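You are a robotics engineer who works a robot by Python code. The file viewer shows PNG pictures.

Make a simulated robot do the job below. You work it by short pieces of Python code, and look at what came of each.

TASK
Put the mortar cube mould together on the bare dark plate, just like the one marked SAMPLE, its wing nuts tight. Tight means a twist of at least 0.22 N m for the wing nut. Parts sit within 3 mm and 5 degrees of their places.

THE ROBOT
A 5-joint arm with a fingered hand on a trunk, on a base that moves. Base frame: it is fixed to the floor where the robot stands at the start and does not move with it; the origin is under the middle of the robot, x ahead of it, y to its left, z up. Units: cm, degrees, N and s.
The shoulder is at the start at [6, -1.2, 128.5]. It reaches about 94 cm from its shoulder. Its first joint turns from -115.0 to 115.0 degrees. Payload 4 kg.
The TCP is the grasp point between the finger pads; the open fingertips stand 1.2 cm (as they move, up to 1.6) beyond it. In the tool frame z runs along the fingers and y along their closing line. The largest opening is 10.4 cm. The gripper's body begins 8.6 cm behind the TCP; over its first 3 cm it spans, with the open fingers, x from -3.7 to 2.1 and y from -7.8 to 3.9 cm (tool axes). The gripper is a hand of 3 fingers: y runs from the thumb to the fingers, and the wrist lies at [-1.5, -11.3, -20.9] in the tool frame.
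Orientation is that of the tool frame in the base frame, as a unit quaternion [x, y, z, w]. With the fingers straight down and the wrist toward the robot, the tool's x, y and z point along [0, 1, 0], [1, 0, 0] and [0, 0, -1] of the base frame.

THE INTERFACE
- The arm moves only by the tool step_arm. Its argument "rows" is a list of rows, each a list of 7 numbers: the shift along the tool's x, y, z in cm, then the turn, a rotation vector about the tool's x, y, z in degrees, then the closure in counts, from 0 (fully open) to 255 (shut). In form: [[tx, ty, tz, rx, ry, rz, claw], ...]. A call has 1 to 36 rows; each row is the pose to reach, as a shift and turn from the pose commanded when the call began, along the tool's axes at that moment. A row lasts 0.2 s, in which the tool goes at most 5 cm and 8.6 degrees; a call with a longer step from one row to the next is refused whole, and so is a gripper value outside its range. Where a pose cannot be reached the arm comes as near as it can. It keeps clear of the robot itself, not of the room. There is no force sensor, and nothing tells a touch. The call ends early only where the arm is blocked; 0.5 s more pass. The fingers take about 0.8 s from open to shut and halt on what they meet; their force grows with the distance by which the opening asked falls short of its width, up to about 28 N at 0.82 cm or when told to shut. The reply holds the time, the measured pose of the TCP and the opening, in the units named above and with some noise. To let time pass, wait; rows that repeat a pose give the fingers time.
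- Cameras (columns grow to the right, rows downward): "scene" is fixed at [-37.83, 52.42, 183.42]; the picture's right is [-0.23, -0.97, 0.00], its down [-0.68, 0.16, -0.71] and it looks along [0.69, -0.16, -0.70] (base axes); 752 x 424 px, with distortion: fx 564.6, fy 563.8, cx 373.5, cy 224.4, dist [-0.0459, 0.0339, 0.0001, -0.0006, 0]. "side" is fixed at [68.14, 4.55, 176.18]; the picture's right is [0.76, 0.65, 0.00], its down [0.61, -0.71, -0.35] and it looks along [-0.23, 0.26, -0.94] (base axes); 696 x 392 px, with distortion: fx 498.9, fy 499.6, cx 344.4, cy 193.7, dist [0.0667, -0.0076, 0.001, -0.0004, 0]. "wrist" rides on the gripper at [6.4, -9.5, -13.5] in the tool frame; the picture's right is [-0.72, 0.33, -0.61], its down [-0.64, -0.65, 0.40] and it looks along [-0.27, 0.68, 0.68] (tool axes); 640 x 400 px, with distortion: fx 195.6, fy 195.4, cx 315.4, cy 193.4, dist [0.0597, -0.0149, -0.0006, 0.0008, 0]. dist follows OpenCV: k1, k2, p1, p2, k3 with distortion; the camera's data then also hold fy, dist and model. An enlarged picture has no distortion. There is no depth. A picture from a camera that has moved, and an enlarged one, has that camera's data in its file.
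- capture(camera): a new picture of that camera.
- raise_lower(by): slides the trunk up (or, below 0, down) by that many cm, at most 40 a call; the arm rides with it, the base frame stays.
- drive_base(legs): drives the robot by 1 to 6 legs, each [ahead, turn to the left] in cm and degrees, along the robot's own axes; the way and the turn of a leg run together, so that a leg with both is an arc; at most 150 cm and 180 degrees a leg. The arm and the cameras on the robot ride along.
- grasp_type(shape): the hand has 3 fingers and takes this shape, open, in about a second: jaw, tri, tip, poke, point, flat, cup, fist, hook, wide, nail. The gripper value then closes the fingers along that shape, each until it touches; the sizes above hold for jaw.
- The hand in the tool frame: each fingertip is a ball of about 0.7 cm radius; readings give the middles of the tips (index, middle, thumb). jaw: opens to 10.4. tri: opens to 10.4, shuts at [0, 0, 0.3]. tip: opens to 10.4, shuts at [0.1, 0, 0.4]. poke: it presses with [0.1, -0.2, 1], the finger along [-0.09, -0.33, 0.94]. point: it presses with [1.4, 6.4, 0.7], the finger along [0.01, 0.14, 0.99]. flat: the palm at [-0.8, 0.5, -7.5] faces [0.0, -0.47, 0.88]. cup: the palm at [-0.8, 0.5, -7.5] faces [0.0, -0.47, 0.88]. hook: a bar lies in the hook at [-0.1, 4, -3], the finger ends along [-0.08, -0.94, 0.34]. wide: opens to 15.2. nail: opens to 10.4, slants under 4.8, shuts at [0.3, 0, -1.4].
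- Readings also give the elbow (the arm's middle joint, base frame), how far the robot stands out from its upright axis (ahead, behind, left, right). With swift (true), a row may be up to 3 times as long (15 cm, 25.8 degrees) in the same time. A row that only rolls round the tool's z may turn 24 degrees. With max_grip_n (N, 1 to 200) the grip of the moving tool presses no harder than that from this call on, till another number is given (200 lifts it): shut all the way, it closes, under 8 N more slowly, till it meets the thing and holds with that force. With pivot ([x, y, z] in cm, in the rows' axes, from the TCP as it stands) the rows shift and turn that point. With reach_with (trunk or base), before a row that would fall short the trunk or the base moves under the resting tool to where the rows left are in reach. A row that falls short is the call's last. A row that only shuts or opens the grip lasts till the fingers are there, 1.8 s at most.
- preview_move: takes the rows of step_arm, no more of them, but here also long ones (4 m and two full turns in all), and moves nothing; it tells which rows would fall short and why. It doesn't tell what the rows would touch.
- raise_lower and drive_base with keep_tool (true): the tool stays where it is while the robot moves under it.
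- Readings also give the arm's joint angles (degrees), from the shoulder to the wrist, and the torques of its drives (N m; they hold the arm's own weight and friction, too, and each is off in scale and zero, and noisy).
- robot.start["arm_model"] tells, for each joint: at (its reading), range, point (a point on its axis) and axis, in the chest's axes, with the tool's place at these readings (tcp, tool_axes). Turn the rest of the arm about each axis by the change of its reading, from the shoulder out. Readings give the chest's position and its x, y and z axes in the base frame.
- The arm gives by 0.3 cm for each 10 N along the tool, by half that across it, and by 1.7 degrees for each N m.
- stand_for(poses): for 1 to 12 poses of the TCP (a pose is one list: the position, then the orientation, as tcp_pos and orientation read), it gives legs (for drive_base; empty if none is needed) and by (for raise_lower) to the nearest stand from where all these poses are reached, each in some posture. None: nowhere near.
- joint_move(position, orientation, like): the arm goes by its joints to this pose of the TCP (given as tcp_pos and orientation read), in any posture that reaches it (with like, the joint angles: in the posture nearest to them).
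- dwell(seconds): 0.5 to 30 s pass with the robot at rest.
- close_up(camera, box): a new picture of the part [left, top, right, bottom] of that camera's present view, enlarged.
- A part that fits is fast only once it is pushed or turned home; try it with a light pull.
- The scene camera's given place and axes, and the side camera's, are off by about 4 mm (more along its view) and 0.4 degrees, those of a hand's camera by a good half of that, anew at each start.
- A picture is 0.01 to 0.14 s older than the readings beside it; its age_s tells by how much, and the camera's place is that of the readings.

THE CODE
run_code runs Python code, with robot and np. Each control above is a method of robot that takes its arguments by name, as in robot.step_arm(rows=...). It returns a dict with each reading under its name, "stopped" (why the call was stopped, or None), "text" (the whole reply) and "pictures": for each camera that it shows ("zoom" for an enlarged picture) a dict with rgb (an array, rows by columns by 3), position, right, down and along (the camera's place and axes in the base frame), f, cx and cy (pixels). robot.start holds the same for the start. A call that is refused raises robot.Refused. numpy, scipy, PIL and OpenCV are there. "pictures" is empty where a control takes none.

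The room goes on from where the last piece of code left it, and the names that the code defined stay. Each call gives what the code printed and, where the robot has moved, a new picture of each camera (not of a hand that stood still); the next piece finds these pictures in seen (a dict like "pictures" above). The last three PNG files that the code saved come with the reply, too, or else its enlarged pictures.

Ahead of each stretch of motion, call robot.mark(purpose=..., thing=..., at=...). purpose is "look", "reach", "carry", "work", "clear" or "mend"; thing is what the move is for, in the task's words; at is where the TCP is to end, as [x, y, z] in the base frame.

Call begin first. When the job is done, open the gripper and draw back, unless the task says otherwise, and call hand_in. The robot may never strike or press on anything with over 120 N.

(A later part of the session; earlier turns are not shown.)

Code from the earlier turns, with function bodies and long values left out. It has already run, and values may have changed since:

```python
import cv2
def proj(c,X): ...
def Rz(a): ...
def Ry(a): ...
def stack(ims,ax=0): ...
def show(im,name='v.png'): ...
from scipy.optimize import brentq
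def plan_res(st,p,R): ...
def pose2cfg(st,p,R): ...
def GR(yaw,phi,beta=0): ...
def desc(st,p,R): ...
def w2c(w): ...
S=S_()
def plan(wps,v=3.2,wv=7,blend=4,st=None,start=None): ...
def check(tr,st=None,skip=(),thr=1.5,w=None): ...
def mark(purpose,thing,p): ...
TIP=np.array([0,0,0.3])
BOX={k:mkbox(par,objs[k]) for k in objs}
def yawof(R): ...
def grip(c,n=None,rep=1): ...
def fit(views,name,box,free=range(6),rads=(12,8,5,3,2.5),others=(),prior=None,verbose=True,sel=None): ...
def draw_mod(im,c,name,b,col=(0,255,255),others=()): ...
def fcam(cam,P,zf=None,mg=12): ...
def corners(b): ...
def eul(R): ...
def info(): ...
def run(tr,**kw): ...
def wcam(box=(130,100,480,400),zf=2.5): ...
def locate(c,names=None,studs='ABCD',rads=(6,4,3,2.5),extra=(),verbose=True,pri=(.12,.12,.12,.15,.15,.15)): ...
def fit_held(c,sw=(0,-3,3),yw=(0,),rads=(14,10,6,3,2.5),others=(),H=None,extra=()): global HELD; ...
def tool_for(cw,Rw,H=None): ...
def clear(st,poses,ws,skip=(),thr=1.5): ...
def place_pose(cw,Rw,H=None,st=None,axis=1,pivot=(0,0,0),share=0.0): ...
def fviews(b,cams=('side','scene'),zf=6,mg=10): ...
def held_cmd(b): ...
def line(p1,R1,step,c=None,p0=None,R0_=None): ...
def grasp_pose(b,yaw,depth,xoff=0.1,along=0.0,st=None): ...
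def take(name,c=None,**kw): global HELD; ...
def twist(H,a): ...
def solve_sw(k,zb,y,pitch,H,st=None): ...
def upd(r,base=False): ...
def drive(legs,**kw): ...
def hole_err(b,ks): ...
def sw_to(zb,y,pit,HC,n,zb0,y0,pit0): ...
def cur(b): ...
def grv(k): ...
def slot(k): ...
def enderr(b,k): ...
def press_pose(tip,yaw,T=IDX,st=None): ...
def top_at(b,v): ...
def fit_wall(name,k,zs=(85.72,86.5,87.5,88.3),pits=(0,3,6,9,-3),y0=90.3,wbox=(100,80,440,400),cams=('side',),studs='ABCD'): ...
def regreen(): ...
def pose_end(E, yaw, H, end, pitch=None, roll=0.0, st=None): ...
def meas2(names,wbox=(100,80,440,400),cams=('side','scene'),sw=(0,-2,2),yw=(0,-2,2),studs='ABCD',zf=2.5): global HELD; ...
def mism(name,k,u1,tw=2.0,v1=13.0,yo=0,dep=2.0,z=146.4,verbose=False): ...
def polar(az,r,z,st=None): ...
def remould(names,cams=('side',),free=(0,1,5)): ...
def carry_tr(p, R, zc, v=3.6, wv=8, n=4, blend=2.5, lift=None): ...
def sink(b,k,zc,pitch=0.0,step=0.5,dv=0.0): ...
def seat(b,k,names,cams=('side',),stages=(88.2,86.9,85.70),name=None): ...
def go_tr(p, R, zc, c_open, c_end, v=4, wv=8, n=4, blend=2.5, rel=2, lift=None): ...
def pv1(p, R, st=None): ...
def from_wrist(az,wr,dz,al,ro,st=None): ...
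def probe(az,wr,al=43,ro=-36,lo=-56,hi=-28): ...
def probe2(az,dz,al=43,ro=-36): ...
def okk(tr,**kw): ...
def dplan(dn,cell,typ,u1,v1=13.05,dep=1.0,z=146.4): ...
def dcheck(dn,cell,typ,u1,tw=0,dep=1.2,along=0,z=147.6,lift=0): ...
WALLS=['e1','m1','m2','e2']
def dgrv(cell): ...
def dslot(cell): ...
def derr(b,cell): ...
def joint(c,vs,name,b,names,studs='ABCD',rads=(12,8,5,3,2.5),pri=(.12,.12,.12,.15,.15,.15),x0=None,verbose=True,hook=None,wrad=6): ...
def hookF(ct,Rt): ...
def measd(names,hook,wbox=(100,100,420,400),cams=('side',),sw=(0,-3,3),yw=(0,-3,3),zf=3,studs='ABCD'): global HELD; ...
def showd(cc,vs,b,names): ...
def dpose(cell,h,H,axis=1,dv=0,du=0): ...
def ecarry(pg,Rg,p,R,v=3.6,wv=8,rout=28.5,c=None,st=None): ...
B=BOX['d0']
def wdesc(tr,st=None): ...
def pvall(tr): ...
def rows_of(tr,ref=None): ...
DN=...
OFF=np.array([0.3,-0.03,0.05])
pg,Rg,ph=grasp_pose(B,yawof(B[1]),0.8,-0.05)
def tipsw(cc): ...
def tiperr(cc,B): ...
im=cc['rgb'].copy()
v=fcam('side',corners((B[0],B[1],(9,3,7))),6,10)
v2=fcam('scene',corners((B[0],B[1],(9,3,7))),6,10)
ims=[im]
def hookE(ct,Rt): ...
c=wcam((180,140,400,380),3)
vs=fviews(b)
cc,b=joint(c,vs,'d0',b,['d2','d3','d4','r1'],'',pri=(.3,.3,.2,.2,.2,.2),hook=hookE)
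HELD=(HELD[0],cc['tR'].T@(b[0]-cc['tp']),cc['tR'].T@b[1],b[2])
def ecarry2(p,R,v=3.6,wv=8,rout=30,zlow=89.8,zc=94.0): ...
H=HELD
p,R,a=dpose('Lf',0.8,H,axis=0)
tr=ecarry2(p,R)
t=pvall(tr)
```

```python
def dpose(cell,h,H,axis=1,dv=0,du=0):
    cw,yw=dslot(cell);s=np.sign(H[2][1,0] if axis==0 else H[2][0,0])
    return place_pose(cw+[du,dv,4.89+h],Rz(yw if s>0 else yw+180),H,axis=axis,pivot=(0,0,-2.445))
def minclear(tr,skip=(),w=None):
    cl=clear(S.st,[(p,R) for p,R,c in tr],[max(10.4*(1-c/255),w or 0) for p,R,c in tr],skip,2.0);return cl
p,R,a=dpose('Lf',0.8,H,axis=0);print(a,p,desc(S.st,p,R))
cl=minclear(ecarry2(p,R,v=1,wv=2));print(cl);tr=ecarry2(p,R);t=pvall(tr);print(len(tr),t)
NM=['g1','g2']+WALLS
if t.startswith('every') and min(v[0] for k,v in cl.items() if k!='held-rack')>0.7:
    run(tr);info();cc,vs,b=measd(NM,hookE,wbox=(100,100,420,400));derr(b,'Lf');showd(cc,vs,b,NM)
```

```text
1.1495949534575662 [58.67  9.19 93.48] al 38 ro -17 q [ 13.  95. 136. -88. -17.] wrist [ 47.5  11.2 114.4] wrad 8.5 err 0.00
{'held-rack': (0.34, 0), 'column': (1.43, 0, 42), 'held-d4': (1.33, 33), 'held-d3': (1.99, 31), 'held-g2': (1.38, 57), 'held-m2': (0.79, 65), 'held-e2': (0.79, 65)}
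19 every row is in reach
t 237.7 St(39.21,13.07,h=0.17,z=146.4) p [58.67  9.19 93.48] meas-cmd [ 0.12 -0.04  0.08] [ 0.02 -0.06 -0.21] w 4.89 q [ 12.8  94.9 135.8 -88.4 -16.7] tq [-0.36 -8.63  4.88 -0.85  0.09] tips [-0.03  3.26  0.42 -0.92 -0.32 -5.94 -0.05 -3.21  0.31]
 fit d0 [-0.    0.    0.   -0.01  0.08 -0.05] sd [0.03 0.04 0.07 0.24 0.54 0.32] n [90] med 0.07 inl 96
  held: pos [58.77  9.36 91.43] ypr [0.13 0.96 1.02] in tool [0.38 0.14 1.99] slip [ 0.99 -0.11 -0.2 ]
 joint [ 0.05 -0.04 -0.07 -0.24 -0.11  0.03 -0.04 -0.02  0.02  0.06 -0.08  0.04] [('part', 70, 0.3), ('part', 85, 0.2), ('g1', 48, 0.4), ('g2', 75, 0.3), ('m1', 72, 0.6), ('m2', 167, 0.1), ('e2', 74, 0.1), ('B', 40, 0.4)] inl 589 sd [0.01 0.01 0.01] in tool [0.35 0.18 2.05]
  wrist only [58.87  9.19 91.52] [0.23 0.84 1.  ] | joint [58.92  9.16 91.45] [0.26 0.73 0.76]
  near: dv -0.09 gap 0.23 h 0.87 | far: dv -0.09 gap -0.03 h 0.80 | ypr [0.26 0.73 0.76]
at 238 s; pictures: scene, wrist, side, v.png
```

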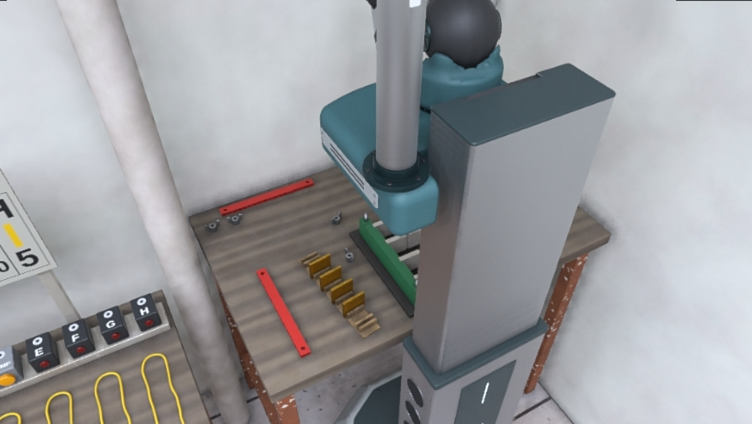

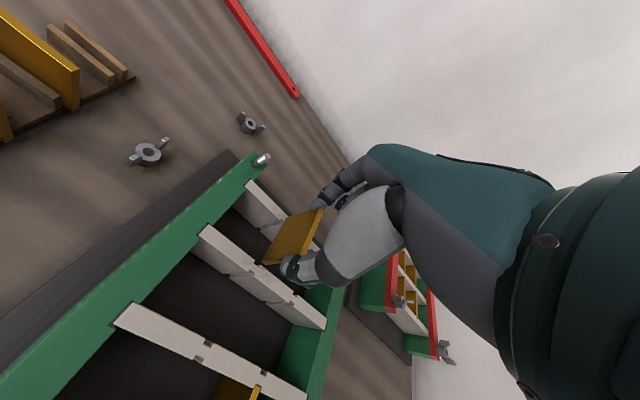

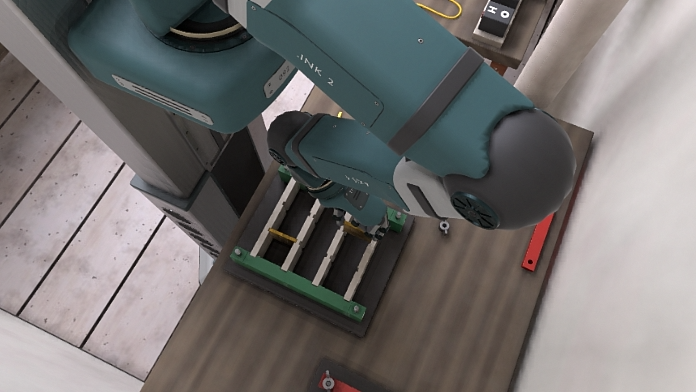

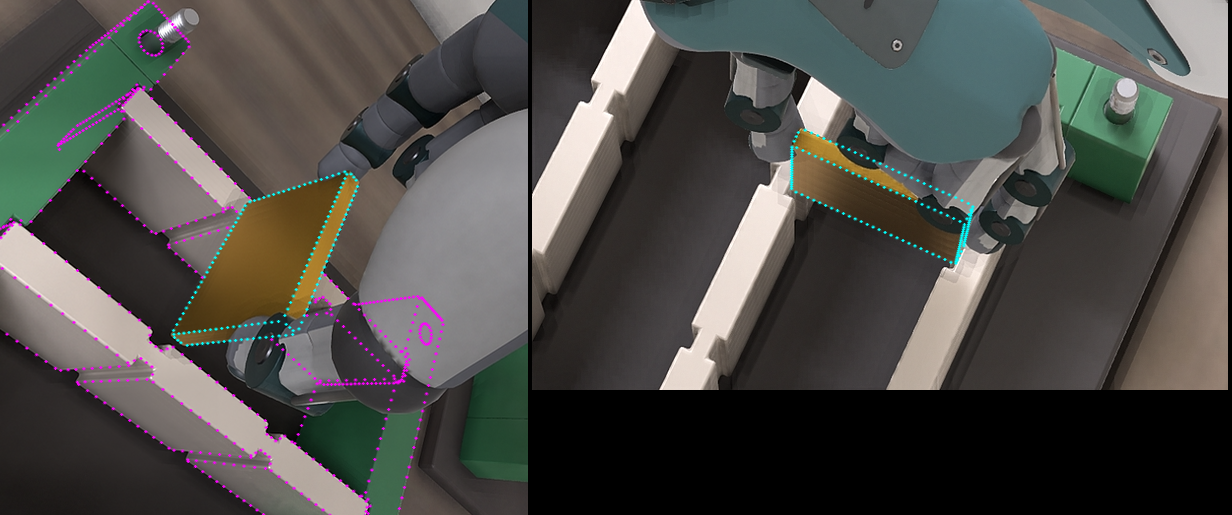

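```python
def dnum(b,cell):
    N,F=dgrv(cell);s=np.sign(b[1][0,0]);o=[]
    for e,G,sg in((-s,N,-1),(s,F,1)):
        q=b[0]+b[1]@np.array([e*b[2][0]/2,0,-b[2][2]/2]);o.append([q[1]-G[1],sg*(G[0]-q[0]),q[2]-88.17])
    return np.array(o)
def dinsert(b,cell,typ,cams=('side',),tries=2):
    hook=hookE if typ=='E' else hookF;ax=0 if typ=='E' else 1
    for k in range(tries):
        H=held_cmd(b);p,R,a=dpose(cell,0.3 if k==0 else 0.2,H,axis=ax);print(' move',p-S.p,'tilt %.1f'%a)
        run(line(p,R,0.35));cc,vs,b=measd(NM,hook,cams=cams);derr(b,cell);e=dnum(b,cell)
        if np.abs(e[:,0]).max()<0.11 and e[:,1].min()>-0.03: break
    else: print('NOT ALIGNED');return cc,vs,b,False
    p1=S.p+[0.7*(e[1,1]-e[0,1])/2,-0.7*e[:,0].mean(),-0.05];dz=e[:,2].max()+0.9
    run([(p1,S.R,S.c)]+line(p1-[0,0,dz],S.R,0.3,p0=p1));cc,vs,b=measd(NM,hook,cams=cams);derr(b,cell);e=dnum(b,cell);info()
    return cc,vs,b,e[:,2].max()<-0.5
def dsink(b,cell,typ,zc,step=0.6):
    H=held_cmd(b);cw,yw=dslot(cell);s=np.sign(b[1][0,0]);Rw=Rz(yw if s>0 else yw+180);c_=np.array([cw[0],cw[1],zc])
    def hh(t):
        if typ=='F': return twist(H,t)
        pc=np.array([0,0,0.32]);M=Ry(t);return(H[0],pc+M@(H[1]-pc),M@H[2],H[3])
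    t=brentq(lambda t:plan_res(S.st,*tool_for(c_,Rw,hh(t))),-20,20);p,R=tool_for(c_,Rw,hh(t));print('  give %.1f'%t,p-S.p)
    tr=line(p,R,step);check(tr,thr=0.5,skip=('plate',));return run(tr)
cc,vs,b,ok=dinsert(b,'Lf','E')
if ok:
    dsink(b,'Lf','E',87.6);info();cc,vs,b=measd(NM,hookE);derr(b,'Lf')
showd(cc,vs,b,NM)
```

```text
move [-0.19  0.09 -0.54] tilt 0.7
 fit d0 [ 0.    0.    0.    0.01  0.03 -0.  ] sd [0.04 0.04 0.07 0.24 0.44 0.27] n [95] med 0.08 inl 100
  held: pos [58.51  9.44 90.96] ypr [0.17 0.67 0.92] in tool [0.38 0.15 1.99] slip [0.42 0.15 0.14]
 joint [ 0.04 -0.04 -0.06 -0.12 -0.04  0.15 -0.01 -0.01  0.    0.01 -0.03  0.01] [('part', 65, 0.2), ('part', 84, 0.2), ('g1', 46, 0.4), ('g2', 94, 0.3), ('m1', 68, 0.5), ('m2', 142, 0.1), ('e2', 67, 0.1), ('B', 40, 0.4)] inl 561 sd [0.01 0.01 0.01] in tool [0.35 0.18 2.04]
  wrist only [58.62  9.28 91.  ] [0.17 0.56 0.8 ] | joint [58.66  9.25 90.94] [0.31 0.52 0.68]
  near: dv -0.01 gap -0.01 h 0.35 | far: dv 0.00 gap 0.21 h 0.30 | ypr [0.31 0.52 0.68]
 fit d0 [-0.01  0.01  0.02 -0.08  0.09 -0.06] sd [0.06 0.06 0.1  0.3  0.58 0.37] n [86] med 0.11 inl 88
  held: pos [58.67  9.44 89.5 ] ypr [0.13 0.63 0.96] in tool [0.37 0.15 2.  ] slip [0.22 0.08 0.12]
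 joint [ 0.04 -0.05 -0.06 -0.18 -0.31  0.3  -0.01  0.    0.   -0.   -0.03  0.01] [('part', 77, 0.2), ('part', 80, 0.2), ('g1', 51, 0.4), ('g2', 88, 0.4), ('m1', 63, 0.5), ('m2', 140, 0.2), ('e2', 62, 0.2), ('B', 47, 0.3)] inl 561 sd [0.01 0.01 0.01] in tool [0.35 0.18 2.04]
  wrist only [58.77  9.29 89.66] [0.13 0.6  0.8 ] | joint [58.81  9.24 89.6 ] [0.43 0.3  0.62]
  near: dv -0.02 gap 0.14 h -1.00 | far: dv -0.00 gap 0.05 h -1.02 | ypr [0.43 0.3  0.62]
t 240.0 St(39.22,13.06,h=0.17,z=146.4) p [58.56  9.28 91.63] meas-cmd [ 0.11 -0.1   0.07] [-0.05  0.22  0.12] w 4.89 q [ 12.6  98.1 132.2 -88.5 -16.6] tq [-0.58 -8.9   4.82 -0.8   0.14] tips [-0.03  3.26  0.42 -0.92 -0.32 -5.94 -0.05 -3.21  0.31]
  give -0.8 [-0.07  0.06 -2.01]
4 rows q [ 12.  99. 129. -89. -16.] [ 13. 101. 131. -88. -16.] OK {'held-e2': (-0.21, 0), 'held-m2': (-0.28, 3), 'e2': (0.32, 3, 0), 'm2': (0.44, 3, 22)}
t 241.2 St(39.22,13.06,h=0.17,z=146.4) p [58.5   9.34 89.63] meas-cmd [-0.05 -0.02  0.08] [ 0.12 -0.15 -0.1 ] w 4.89 q [ 12.5 101.3 128.5 -88.5 -16. ] tq [-0.76 -8.75  5.09 -0.85  0.12] tips [-0.03  3.26  0.42 -0.92 -0.32 -5.94 -0.05 -3.21  0.31]
 fit d0 [ 0.01  0.    0.    0.01  0.18 -0.14] sd [0.07 0.07 0.11 0.3  0.62 0.42] n [67] med 0.10 inl 68
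  held: pos [58.61  9.42 87.67] ypr [-0.33  0.47  0.  ] in tool [0.31 0.18 2.06] slip [ 0.87 -1.04  0.3 ]
 joint [ 0.12 -0.06 -0.09 -0.02  0.71 -0.21  0.   -0.    0.    0.    0.01  0.  ] [('part', 59, 0.3), ('part', 60, 0.2), ('g1', 49, 0.3), ('g2', 120, 0.1), ('m1', 56, 0.6), ('m2', 111, 0.2), ('e2', 45, 0.2), ('B', 37, 0.4)] inl 503 sd [0.01 0.01 0.01] in tool [0.3  0.17 2.07]
  wrist only [58.59  9.35 87.68] [ 0.17 -0.56 -0.37] | joint [58.72  9.29 87.59] [-0.04  0.16 -0.39]
  near: dv 0.00 gap 0.05 h -3.02 | far: dv -0.02 gap 0.14 h -3.04 | ypr [-0.04  0.16 -0.39]
at 241 s; pictures: scene, wrist, side, v.png
```

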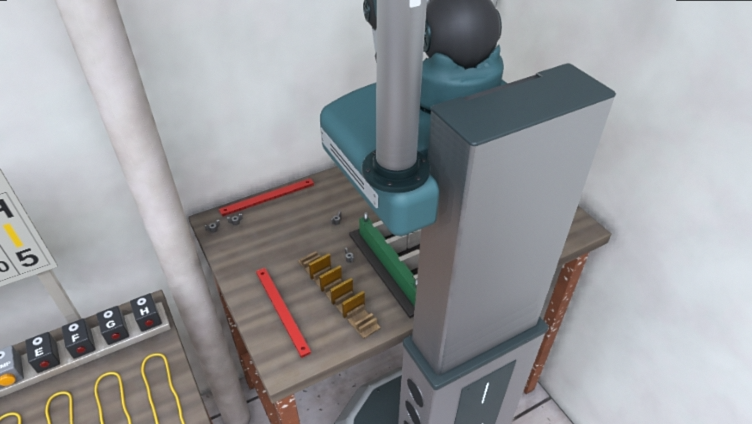

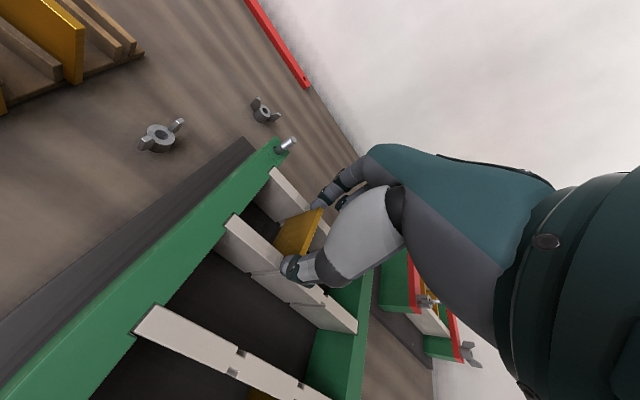

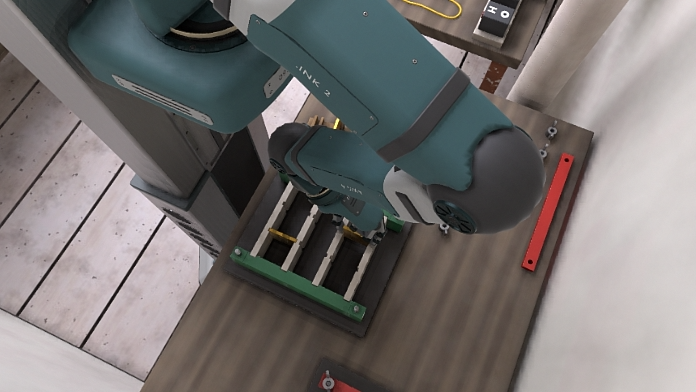

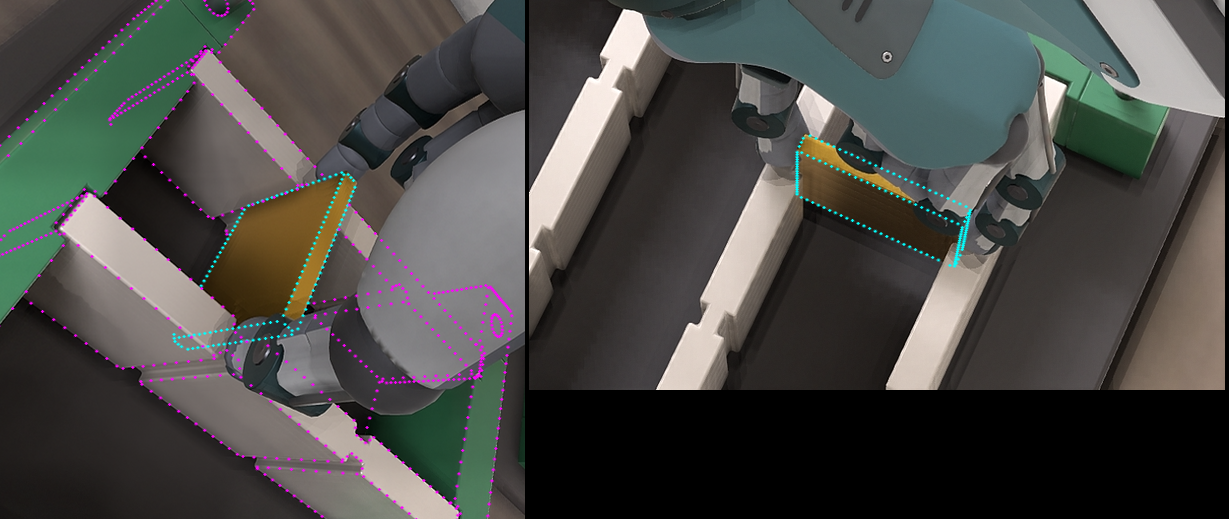

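```python
grip(w2c(6.6),9);info()
def put_d(cell):
    global HELD
    name=HELD[0];cw,yw=dslot(cell);d=HELD[3];HELD=None
    vs=fviews((cw+[0,0,1],Rz(yw),(6,2,7)),cams=('side',));c=wcam((140,140,400,380),3);cc=locate(c,names=NM,rads=(20,12,8,5,3,2.5),pri=(.2,.2,.2,.2,.2,.2),verbose=False);best=(-1,None)
    for z in(85.72,86.4,87.0,87.6):
        try: bb=fit(vs+[(cc,cc['r'])],name,(np.array([cw[0],cw[1],z]),Rz(yw)),rads=(8,5,3,2.5),others=[BOX[j] for j in BOX if j!='plate'],verbose=False)
        except Exception: continue
        if fit.inl>best[0]: best=(fit.inl,bb)
    b=best[1];print(' placed',name,best[0],b[0],eul(b[1]));BOX[name]=(cw,Rz(yw),d);show(stack([cc['rgb'],vs[0][0]['rgb']],1));return b
put_d('Lf')
def eapproach(pg,Rg,co,zh=89.4,rel=0,up=2.2,cend=None,rout=29):
    a0,r0=pose2cfg(S.st,S.p,S.R);a1,r1=pose2cfg(S.st,pg,Rg);d0=S.p-S.st.J;z0=np.degrees(np.arctan2(d0[1],d0[0]));q0=np.hypot(*d0[:2]);cend=w2c(7.0) if cend is None else cend
    out=pg+8.5*Rg[:,1];out[2]=zh;do=out-S.st.J;z1=np.degrees(np.arctan2(do[1],do[0]))
    W=[(S.p+[0,0,up],a0,r0,co),(polar(max(z0+15,15),min(max(q0,16),18.5),92.6),(a0+a1)/2,(r0+r1)/2,co),(polar(45,rout-2,91.5),a1,r1,cend),(polar(60,rout,89.9),a1,r1,cend),(out,a1,r1,cend),(np.array([pg[0],pg[1],zh]),a1,r1,cend)]
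    return [(S.p,S.R,co)]*rel+plan(W,v=4,wv=8,blend=2.5,start=[*S.p,a0,r0,co])
B=BOX['d1'];pg,Rg,ph=grasp_pose(B,yawof(B[1]),0.75,-0.05);print(ph,desc(S.st,pg,Rg));OFF=np.array([0.27,0.03,0.1])
tr=eapproach(pg-OFF,Rg,S.c);print(minclear(tr),pvall(tr));wdesc(tr)
Hh=('d1',Rg.T@(B[0]-pg),Rg.T@B[1],B[2]);p,R,a=dpose('Ln',0.8,Hh,axis=0);print(a,desc(S.st,p,R))
t3=carry_tr(p,R,93.6,n=3)+line(p-[0,0,3.8],R,2,p0=p,R0_=R);check(t3);print(pvall(t3))
```

```text
t 242.5 St(39.22,13.06,h=0.17,z=146.4) p [58.5   9.34 89.63] meas-cmd [-0.05 -0.02  0.08] [-0.02  0.05  0.13] w 6.75 q [ 12.5 101.2 128.5 -88.4 -16.1] tq [-0.48 -8.66  4.73 -0.7   0.15] tips [-0.03  3.98  0.35 -0.84 -0.38 -4.75  0.01 -4.23  0.21]
 placed d0 132 [58.73  9.28 85.73] [-0.24  0.22  0.18]
21.469870949086054 al 42 ro -33 q [-71. 111. 124. -96. -33.] wrist [ 40.5  16.8 107.1] wrad 3.9 err 0.00
{'e2': (1.3, 0, 0), 'm2': (1.48, 0, 22), 'd0': (1.57, 0, 0), 'studB': (1.84, 3, 11), 'd3': (1.85, 11, 22), 'd2': (1.59, 13, 22), 'd1': (0.83, 15, 22)} every row is in reach
11 az 49 wr 14.2 dz -35.2 | 12 az 57 wr 15.2 dz -36.0 | 13 az 64 wr 14.9 dz -36.5 | 14 az 72 wr 13.1 dz -36.7 | 15 az 79 wr 11.0 dz -36.9 | 16 az 77 wr 7.3 dz -36.9 | 17 az 73 wr 4.7 dz -36.9 | 18 az 72 wr 3.8 dz -36.9 | 
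0.66212368985789 al 42 ro -32 q [  24.  118.  136. -115.  -32.] wrist [ 34.9  15.  113.5] wrad -4.7 err 0.00
9 rows q [  12.   97.  128. -115.  -32.] [ 24. 121. 137. -89. -16.] OK {'e2': (1.11, 0, 0), 'm2': (1.29, 0, 22), 'd0': (1.4, 0, 0), 'column': (0.47, 8, 41), 'e1': (0.49, 8, 22), 'm1': (0.22, 8, 0)}
every row is in reach
at 243 s; pictures: scene, wrist, side, v.png
```

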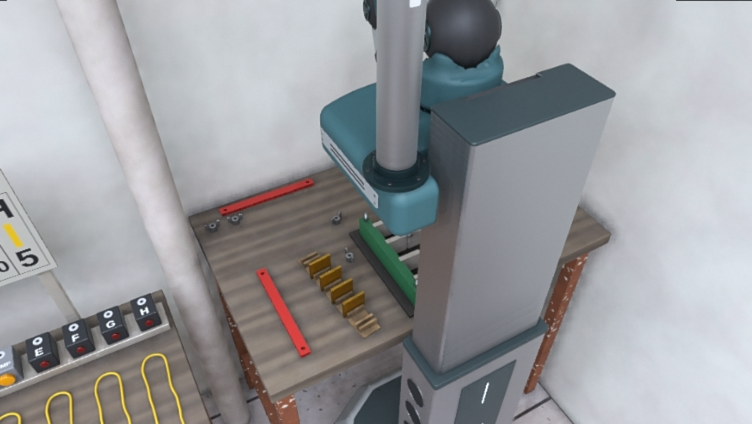

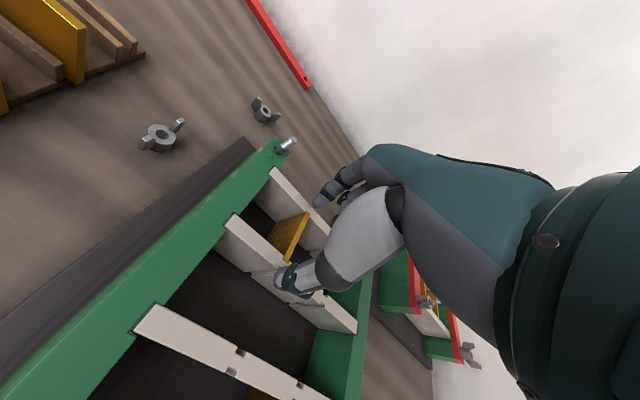

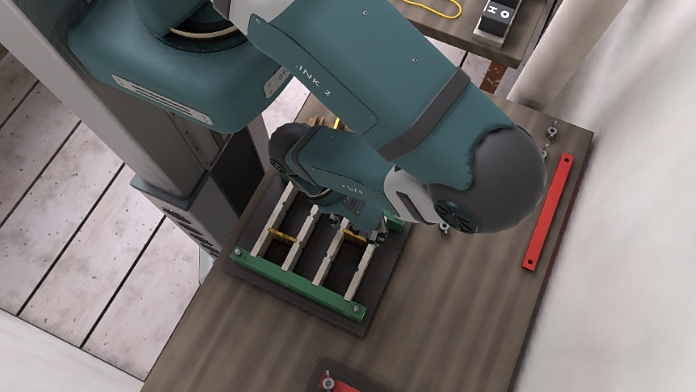

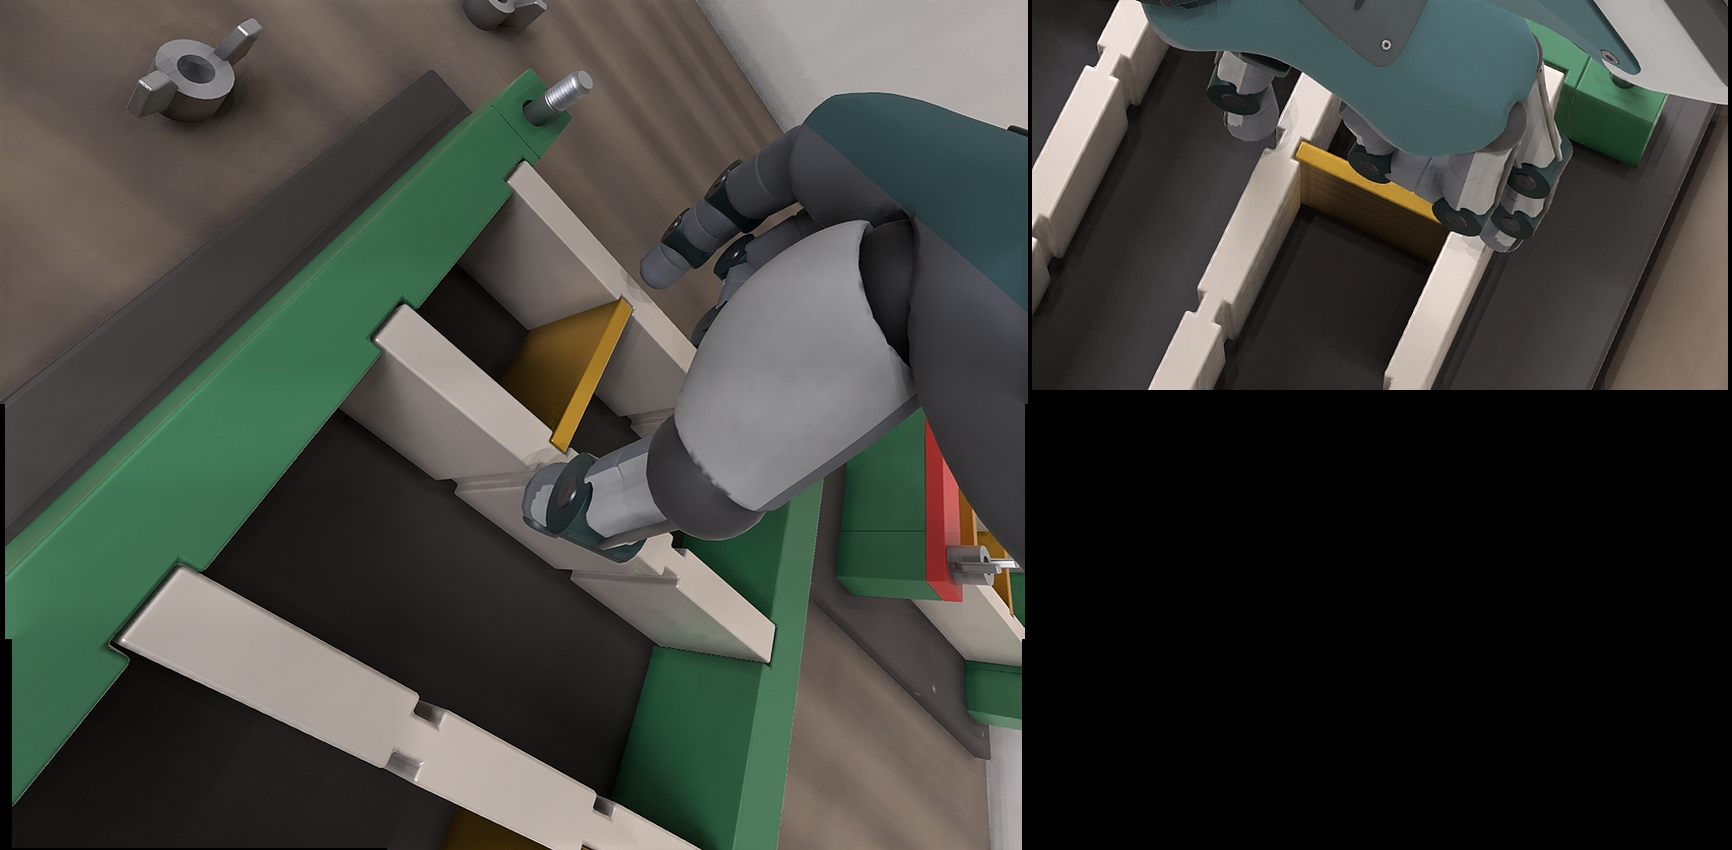

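```python
def grasp_pose2(b,yaw,depth,xoff=0.0,along=0.0,beta=0,st=None):
    tip=b[0]+b[1]@np.array([along,0,0]);tip[2]=b[0][2]+b[2][2]/2-depth
    f=lambda ph:(lambda R:(tip-R@TIP+xoff*R[:,0],R))(GR(yaw,ph,beta))
    ph=brentq(lambda ph:plan_res(st or S.st,*f(ph)),-70,70);return(*f(ph),ph)
def epick(dn,pg,Rg,OFF,tr,refs,mk=None):
    global HELD
    B=BOX[dn];mark('reach','brass divider',pg)
    if not run(tr): return None
    c=wcam((140,140,400,380),3);cc=locate(c,names=refs,studs='',rads=(25,18,12,8,5,3,2.5),pri=(.3,.3,.2,.2,.2,.2));OFF=cc['tp']-S.p
    if not run(line(pg-OFF,Rg,0.8,c=w2c(6.5))): return None
    c=wcam((140,140,400,380),3);cc=locate(c,names=refs,studs='',rads=(25,18,12,8,5,3,2.5),pri=(.3,.3,.2,.2,.2,.2));T=tiperr(cc,B);info()
    return cc,T
def egrip(dn,cc,refs,at):
    global HELD
    grip(w2c(4.3),9);take(dn);HELD=(HELD[0],HELD[1]-S.R.T@(cc['tp']-S.p),HELD[2],HELD[3]);mark('carry','brass divider',at)
    tr=line(S.p+[0,0,1.8],S.R,0.6);t=pvall(tr);print(t)
    if not t.startswith('every'): return None
    run(tr);info()
    c=wcam((140,140,400,380),3);b=fit_held(c,sw=(0,-3,3),yw=(0,-3,3));vs=fviews(b);cc,b=joint(c,vs,dn,b,[k for k in refs if k!=dn],'',pri=(.3,.3,.2,.2,.2,.2),hook=hookE);print(b[0],eul(b[1]));tiperr(cc,b)
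    HELD=(HELD[0],cc['tR'].T@(b[0]-cc['tp']),cc['tR'].T@b[1],b[2]);showd(cc,vs,b,[]);return b
pg,Rg,ph=grasp_pose2(B,yawof(B[1]),0.8,0.0,beta=3);print(ph,desc(S.st,pg,Rg))
Hh=('d1',Rg.T@(B[0]-pg),Rg.T@B[1],B[2]);p,R,a=dpose('Ln',0.8,Hh,axis=0);print(a,desc(S.st,p,R))
tr=eapproach(pg-OFF,Rg,S.c,zh=89.4);t=pvall(tr+[(pg-OFF,Rg,0)]);print(minclear(tr),t);wdesc(tr)
REF=['d1','d2','d3','d4','r1']
if t.startswith('every'):
    o=epick('d1',pg,Rg,OFF,tr,REF)
    if o and np.abs(o[1][[0,2],1]).max()<0.14: b=egrip('d1',o[0],REF,[46.4,9.3,89.5])
```

```text
19.88315006887095 al 39 ro -33 q [-71. 108. 125. -91. -33.] wrist [ 40.8  17.9 107.8] wrad 5.1 err 0.00
0.6601096068671143 al 38 ro -32 q [  24.  115.  137. -111.  -32.] wrist [ 36.   14.5 114.2] wrad -3.5 err 0.00
{'e2': (1.3, 0, 0), 'm2': (1.48, 0, 22), 'd0': (1.57, 0, 0), 'studB': (1.79, 3, 11), 'd2': (1.76, 13, 22), 'd1': (1.05, 15, 22)} every row is in reach
11 az 49 wr 15.4 dz -34.4 | 12 az 57 wr 16.5 dz -35.2 | 13 az 64 wr 16.1 dz -35.8 | 14 az 72 wr 14.3 dz -36.0 | 15 az 79 wr 12.3 dz -36.2 | 16 az 77 wr 8.5 dz -36.2 | 17 az 73 wr 5.9 dz -36.2 | 18 az 72 wr 5.0 dz -36.2 | 
 locate [ 0.05  0.28 -0.02 -0.03  0.05  0.11] {'d1': (103, 0.3), 'd2': (22, 0.0), 'd3': (6, 0.1), 'd4': (38, 0.3), 'r1': (85, 0.1)} tcp-cmd [ 0.09 -0.09  0.03] [-0.17  0.09  0.27]
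 locate [ 0.16  0.2  -0.01 -0.02 -0.02  0.14] {'d1': (100, 0.3), 'd3': (4, 0.4), 'd4': (80, 0.4), 'r1': (74, 0.2)} tcp-cmd [ 0.17 -0.04  0.09] [-0.18 -0.1   0.29]
  index [ 3.9  -0.13  1.4 ] thumb [-3.97 -0.09  1.94]
t 247.5 St(39.22,13.06,h=0.17,z=146.4) p [45.07 28.93 87.02] meas-cmd [-0.07 -0.11 -0.02] [-0.21  0.    0.2 ] w 6.59 q [-71.8 108.4 124.3 -91.2 -32.9] tq [-0.44 -8.15  5.23 -0.69  0.15] tips [-0.04  3.87  0.41 -0.84 -0.38 -4.75  0.02 -4.02  0.27]
every row is in reach
t 249.8 St(39.22,13.06,h=0.17,z=146.4) p [45.07 28.93 88.82] meas-cmd [-0.1  -0.1   0.08] [-0.21  0.01  0.2 ] w 4.9 q [-71.8 106.1 128.  -92.6 -32.9] tq [-0.12 -7.88  4.87 -0.87  0.05] tips [ 0.02  3.15  0.45 -0.86 -0.27 -5.78  0.01 -3.43  0.26]
 fit d1 [ 0.   -0.   -0.   -0.02  0.02 -0.02] sd [0.05 0.05 0.07 0.36 0.36 0.3 ] n [90] med 0.11 inl 91
  held: pos [44.84 28.73 87.06] ypr [95.98  2.2   1.79] in tool [ 0.84 -0.14  1.66] slip [2.38 1.82 0.81]
 joint [ 0.27  0.05 -0.36  2.18 -2.17  1.69 -0.47  0.05 -0.02  0.33 -0.79  0.33] [('part', 81, 0.3), ('part', 48, 0.5), ('part', 94, 0.2), ('d2', 20, 0.8), ('d3', 33, 0.5), ('d4', 42, 0.2), ('r1', 83, 0.2)] inl 371 sd [0.01 0.01 0.02] in tool [0.66 0.08 1.91]
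[45.12 28.78 86.7 ] [97.62  0.29 -0.62]
  index [ 3.14 -0.11  1.45] thumb [-3.43 -0.05  1.93]
at 250 s; pictures: scene, wrist, side
```

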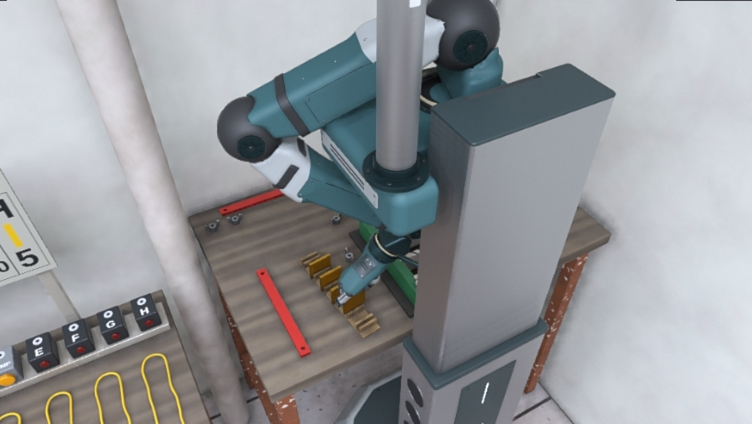

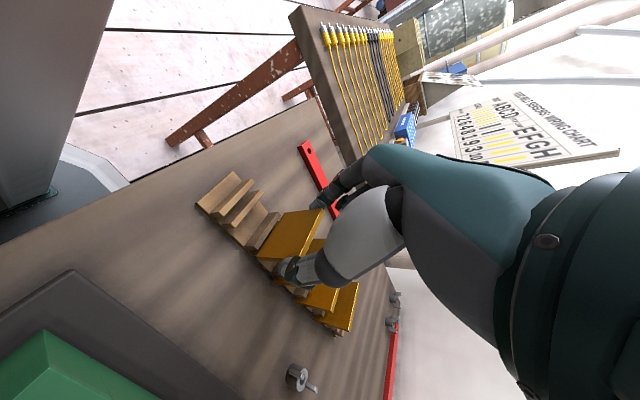

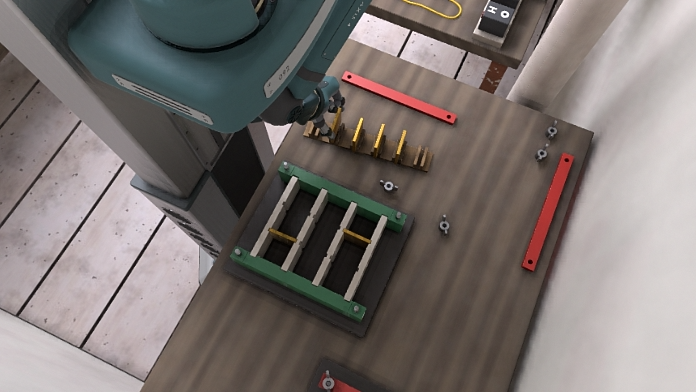

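```python
H=held_cmd(b);H=(H[0],H[1]-S.R.T@np.array([0.15,-0.05,0.05]),H[2],H[3]);HELD=H;print(H[1])
def ecarry_run(cell,H,h=0.8,minc=0.7,**kw):
    p,R,a=dpose(cell,h,H,axis=0);print('tilt %.1f'%a,desc(S.st,p,R))
    cl=minclear(ecarry2(p,R,v=1,wv=2,**kw));print(cl);tr=ecarry2(p,R,**kw);t=pvall(tr);print(len(tr),t)
    if t.startswith('every') and min(v[0] for k,v in cl.items() if k not in('held-rack','column'))>minc: return run(tr)
    return False
if ecarry_run('Ln',H):
    info();cc,vs,b=measd(NM,hookE,wbox=(100,100,420,400));derr(b,'Ln');showd(cc,vs,b,NM)
```

```text
[0.85 0.02 2.01]
tilt -0.6 al 39 ro -33 q [  24.  115.  137. -111.  -33.] wrist [ 35.9  14.5 114.3] wrad -3.6 err 0.00
{'held-rack': (0.25, 0), 'held-d4': (1.19, 26), 'held-g2': (1.3, 53), 'held-m1': (0.8, 68), 'held-e1': (0.8, 68), 'column': (1.44, 65, 41)}
20 every row is in reach
t 254.2 St(39.22,13.06,h=0.17,z=146.4) p [46.45  9.13 93.58] meas-cmd [-0.09  0.05  0.07] [ 0.07  0.12 -0.06] w 4.86 q [  24.2  115.4  137.1 -111.3  -32.5] tq [-0.33 -5.97  6.67 -0.93  0.07] tips [ 0.02  3.15  0.45 -0.86 -0.27 -5.78  0.05 -3.44  0.31]
 fit d1 [-0.    0.    0.01 -0.04 -0.03  0.03] sd [0.02 0.04 0.04 0.22 0.34 0.26] n [96] med 0.17 inl 100
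  held: pos [46.44  9.52 91.64] ypr [-0.19 -0.1  -0.1 ] in tool [0.74 0.03 1.81] slip [0.31 0.49 1.52]
 joint [ 0.06 -0.06 -0.06 -0.11  0.15  0.16 -0.01 -0.    0.    0.01 -0.02  0.01] [('part', 80, 0.3), ('part', 90, 0.2), ('g1', 74, 0.4), ('g2', 273, 0.2), ('e1', 143, 0.1), ('m1', 64, 0.1), ('m2', 83, 0.2), ('e2', 59, 0.4), ('A', 34, 0.6), ('B', 36, 0.4), ('D', 36, 0.4)] inl 885 sd [0.01 0.01 0.01] in tool [0.71 0.09 1.89]
  wrist only [46.42  9.3  91.69] [-0.02 -0.18 -0.13] | joint [46.48  9.24 91.63] [ 0.14 -0.03 -0.24]
  near: dv 0.08 gap 0.25 h 1.02 | far: dv -0.05 gap 0.03 h 1.02 | ypr [ 0.14 -0.03 -0.24]
at 254 s; pictures: scene, wrist, side, v.png
```

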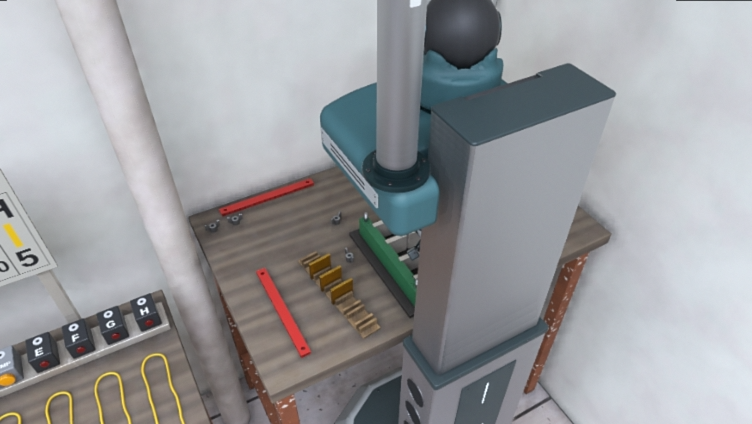

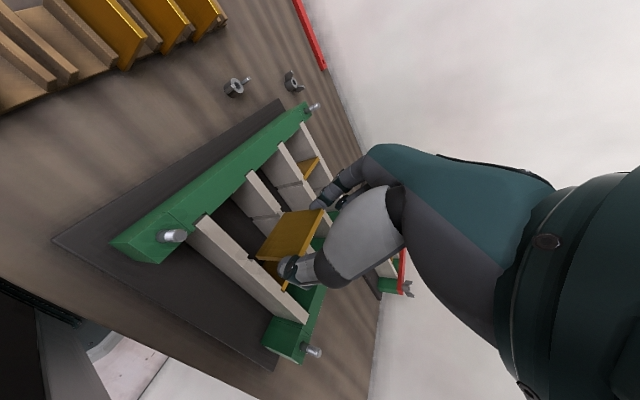

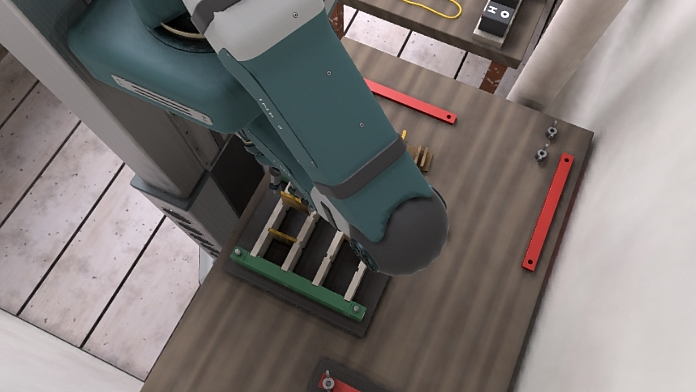

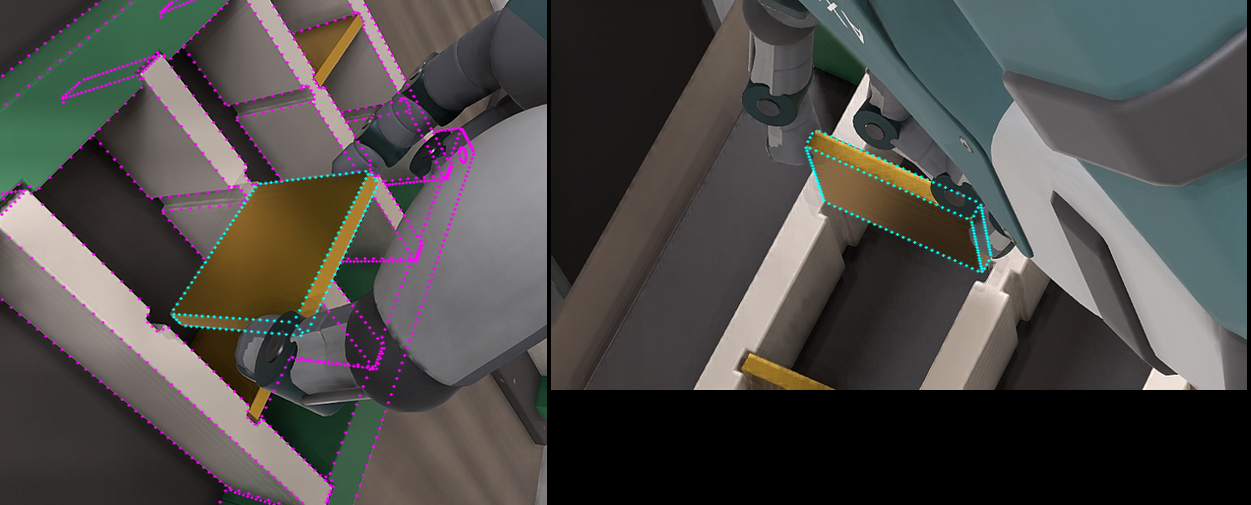

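```python
def efinish(b,cell):
    cc,vs,b,ok=dinsert(b,cell,'E')
    if not ok: showd(cc,vs,b,NM);return False
    T=tiperr(cc,b);zc=88.17+1.12-min(T[0,2],T[2,2]);print('zc',zc)
    dsink(b,cell,'E',zc);info();cc,vs,b=measd(NM,hookE);derr(b,cell)
    if dnum(b,cell)[:,2].max()>-2.3: showd(cc,vs,b,NM);return False
    grip(w2c(6.6),9);put_d(cell);return True
print(efinish(b,'Ln'))
```

```text
move [-0.11  0.04 -0.72] tilt -1.0
 fit d1 [ 0.   -0.   -0.    0.03 -0.03  0.05] sd [0.03 0.03 0.04 0.22 0.33 0.26] n [95] med 0.16 inl 100
  held: pos [46.31  9.33 91.  ] ypr [ 1.12 -0.4  -0.8 ] in tool [0.74 0.02 1.83] slip [-0.27  0.34  0.1 ]
 joint [ 0.05 -0.05 -0.06 -0.09 -0.11  0.12 -0.01  0.    0.01 -0.   -0.02  0.01] [('part', 79, 0.3), ('part', 102, 0.3), ('g1', 74, 0.5), ('g2', 262, 0.2), ('e1', 126, 0.1), ('m1', 71, 0.2), ('m2', 82, 0.2), ('e2', 55, 0.3), ('A', 36, 0.3), ('B', 34, 0.4), ('D', 32, 0.2)] inl 871 sd [0.01 0.01 0.01] in tool [0.71 0.07 1.9 ]
  wrist only [46.37  9.16 91.04] [ 1.07 -0.23 -0.93] | joint [46.41  9.11 90.97] [ 1.19 -0.34 -1.02]
  near: dv -0.13 gap 0.20 h 0.34 | far: dv -0.16 gap 0.08 h 0.37 | ypr [ 1.19 -0.34 -1.02]
 move [-0.03  0.12 -0.16] tilt -0.6
 fit d1 [-0.   -0.   -0.    0.02  0.01 -0.03] sd [0.03 0.04 0.05 0.26 0.33 0.26] n [92] med 0.13 inl 97
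  held: pos [46.28  9.42 90.77] ypr [ 2.21  0.24 -0.54] in tool [0.68 0.01 1.84] slip [-0.03 -0.19 -0.99]
 joint [ 0.04 -0.05 -0.06 -0.01 -0.02  0.08 -0.01 -0.    0.    0.   -0.02  0.  ] [('part', 77, 0.2), ('part', 95, 0.2), ('g1', 71, 0.5), ('g2', 278, 0.2), ('e1', 122, 0.1), ('m1', 65, 0.2), ('m2', 77, 0.2), ('e2', 52, 0.3), ('A', 37, 0.5), ('B', 35, 0.3), ('D', 36, 0.3)] inl 863 sd [0.01 0.   0.01] in tool [0.65 0.06 1.91]
  wrist only [46.3   9.23 90.84] [ 2.29  0.32 -0.72] | joint [46.35  9.19 90.77] [ 2.37  0.29 -0.72]
  near: dv -0.10 gap 0.10 h 0.17 | far: dv -0.02 gap 0.17 h 0.15 | ypr [ 2.37  0.29 -0.72]
 fit d1 [-0.    0.    0.   -0.01  0.1  -0.08] sd [0.03 0.04 0.05 0.23 0.41 0.34] n [81] med 0.11 inl 85
  held: pos [46.17  9.53 89.69] ypr [ 1.32  0.71 -0.9 ] in tool [ 0.7  -0.01  1.76] slip [ 0.91 -0.39  0.74]
 joint [ 0.08 -0.1  -0.11  0.02 -0.21  0.48 -0.01 -0.    0.    0.01 -0.02  0.01] [('part', 88, 0.2), ('part', 76, 0.2), ('g1', 64, 0.4), ('g2', 268, 0.2), ('e1', 127, 0.1), ('m1', 69, 0.2), ('m2', 73, 0.2), ('e2', 52, 0.4), ('A', 36, 0.5), ('B', 38, 0.6), ('D', 33, 0.3)] inl 847 sd [0.01 0.   0.01] in tool [0.64 0.08 1.9 ]
  wrist only [46.23  9.35 89.77] [ 1.57  0.65 -0.99] | joint [46.32  9.25 89.66] [ 2.04  0.44 -0.98]
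  near: dv -0.03 gap 0.06 h -0.93 | far: dv 0.02 gap 0.21 h -0.98 | ypr [ 2.04  0.44 -0.98]
t 257.1 St(39.21,13.07,h=0.17,z=146.3) p [46.33  9.33 91.58] meas-cmd [-0.12 -0.05 -0.02] [-0.13 -0.13 -0.27] w 4.86 q [  23.4  117.3  133.6 -109.8  -33.1] tq [-0.85 -5.47  6.89 -0.64  0.16] tips [ 0.02  3.15  0.45 -0.86 -0.27 -5.78  0.02 -3.37  0.29]
  index [ 3.14 -0.07  1.43] thumb [-3.37 -0.09  1.87]
zc 87.85674652544566
  give 1.1 [ 0.04 -0.06 -1.8 ]
4 rows q [  23.  118.  130. -109.  -33.] [  24.  119.  133. -108.  -33.] OK {'held-e1': (-0.26, 0), 'held-m1': (-0.18, 3), 'm1': (0.23, 3, 0)}
t 258.3 St(39.21,13.09,h=0.17,z=146.3) p [46.37  9.27 89.77] meas-cmd [ 0.08  0.13 -0.09] [-0.04  0.33  0.3 ] w 4.86 q [  23.5  118.7  130.1 -107.7  -33.2] tq [-0.44 -5.56  6.37 -0.63  0.15] tips [ 0.02  3.15  0.45 -0.86 -0.27 -5.78  0.02 -3.37  0.29]
 fit d1 [ 0.   -0.   -0.   -0.01 -0.    0.06] sd [0.06 0.07 0.09 0.38 0.45 0.42] n [70] med 0.09 inl 75
  held: pos [46.2   9.48 87.91] ypr [ 1.36  0.72 -0.66] in tool [ 0.73 -0.11  1.69] slip [0.48 0.27 0.48]
 joint [ 0.09 -0.09 -0.09 -0.2  -0.21  0.45 -0.01 -0.    0.    0.   -0.03  0.01] [('part', 71, 0.2), ('part', 67, 0.2), ('g1', 57, 0.4), ('g2', 245, 0.1), ('e1', 116, 0.1), ('m1', 52, 0.2), ('m2', 37, 0.4), ('e2', 45, 0.4), ('A', 36, 0.4), ('B', 29, 0.4), ('D', 38, 0.5)] inl 722 sd [0.01 0.   0.01] in tool [0.64 0.03 1.9 ]
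  wrist only [46.21  9.32 87.9 ] [ 1.62  0.62 -0.36] | joint [46.3   9.22 87.81] [ 2.07  0.41 -0.56]
  near: dv -0.05 gap 0.05 h -2.79 | far: dv 0.01 gap 0.23 h -2.82 | ypr [ 2.07  0.41 -0.56]
 placed d1 143 [46.35  9.2  85.74] [ 1.43 -0.02  0.12]
True
at 260 s; pictures: scene, wrist, side, v.png
```

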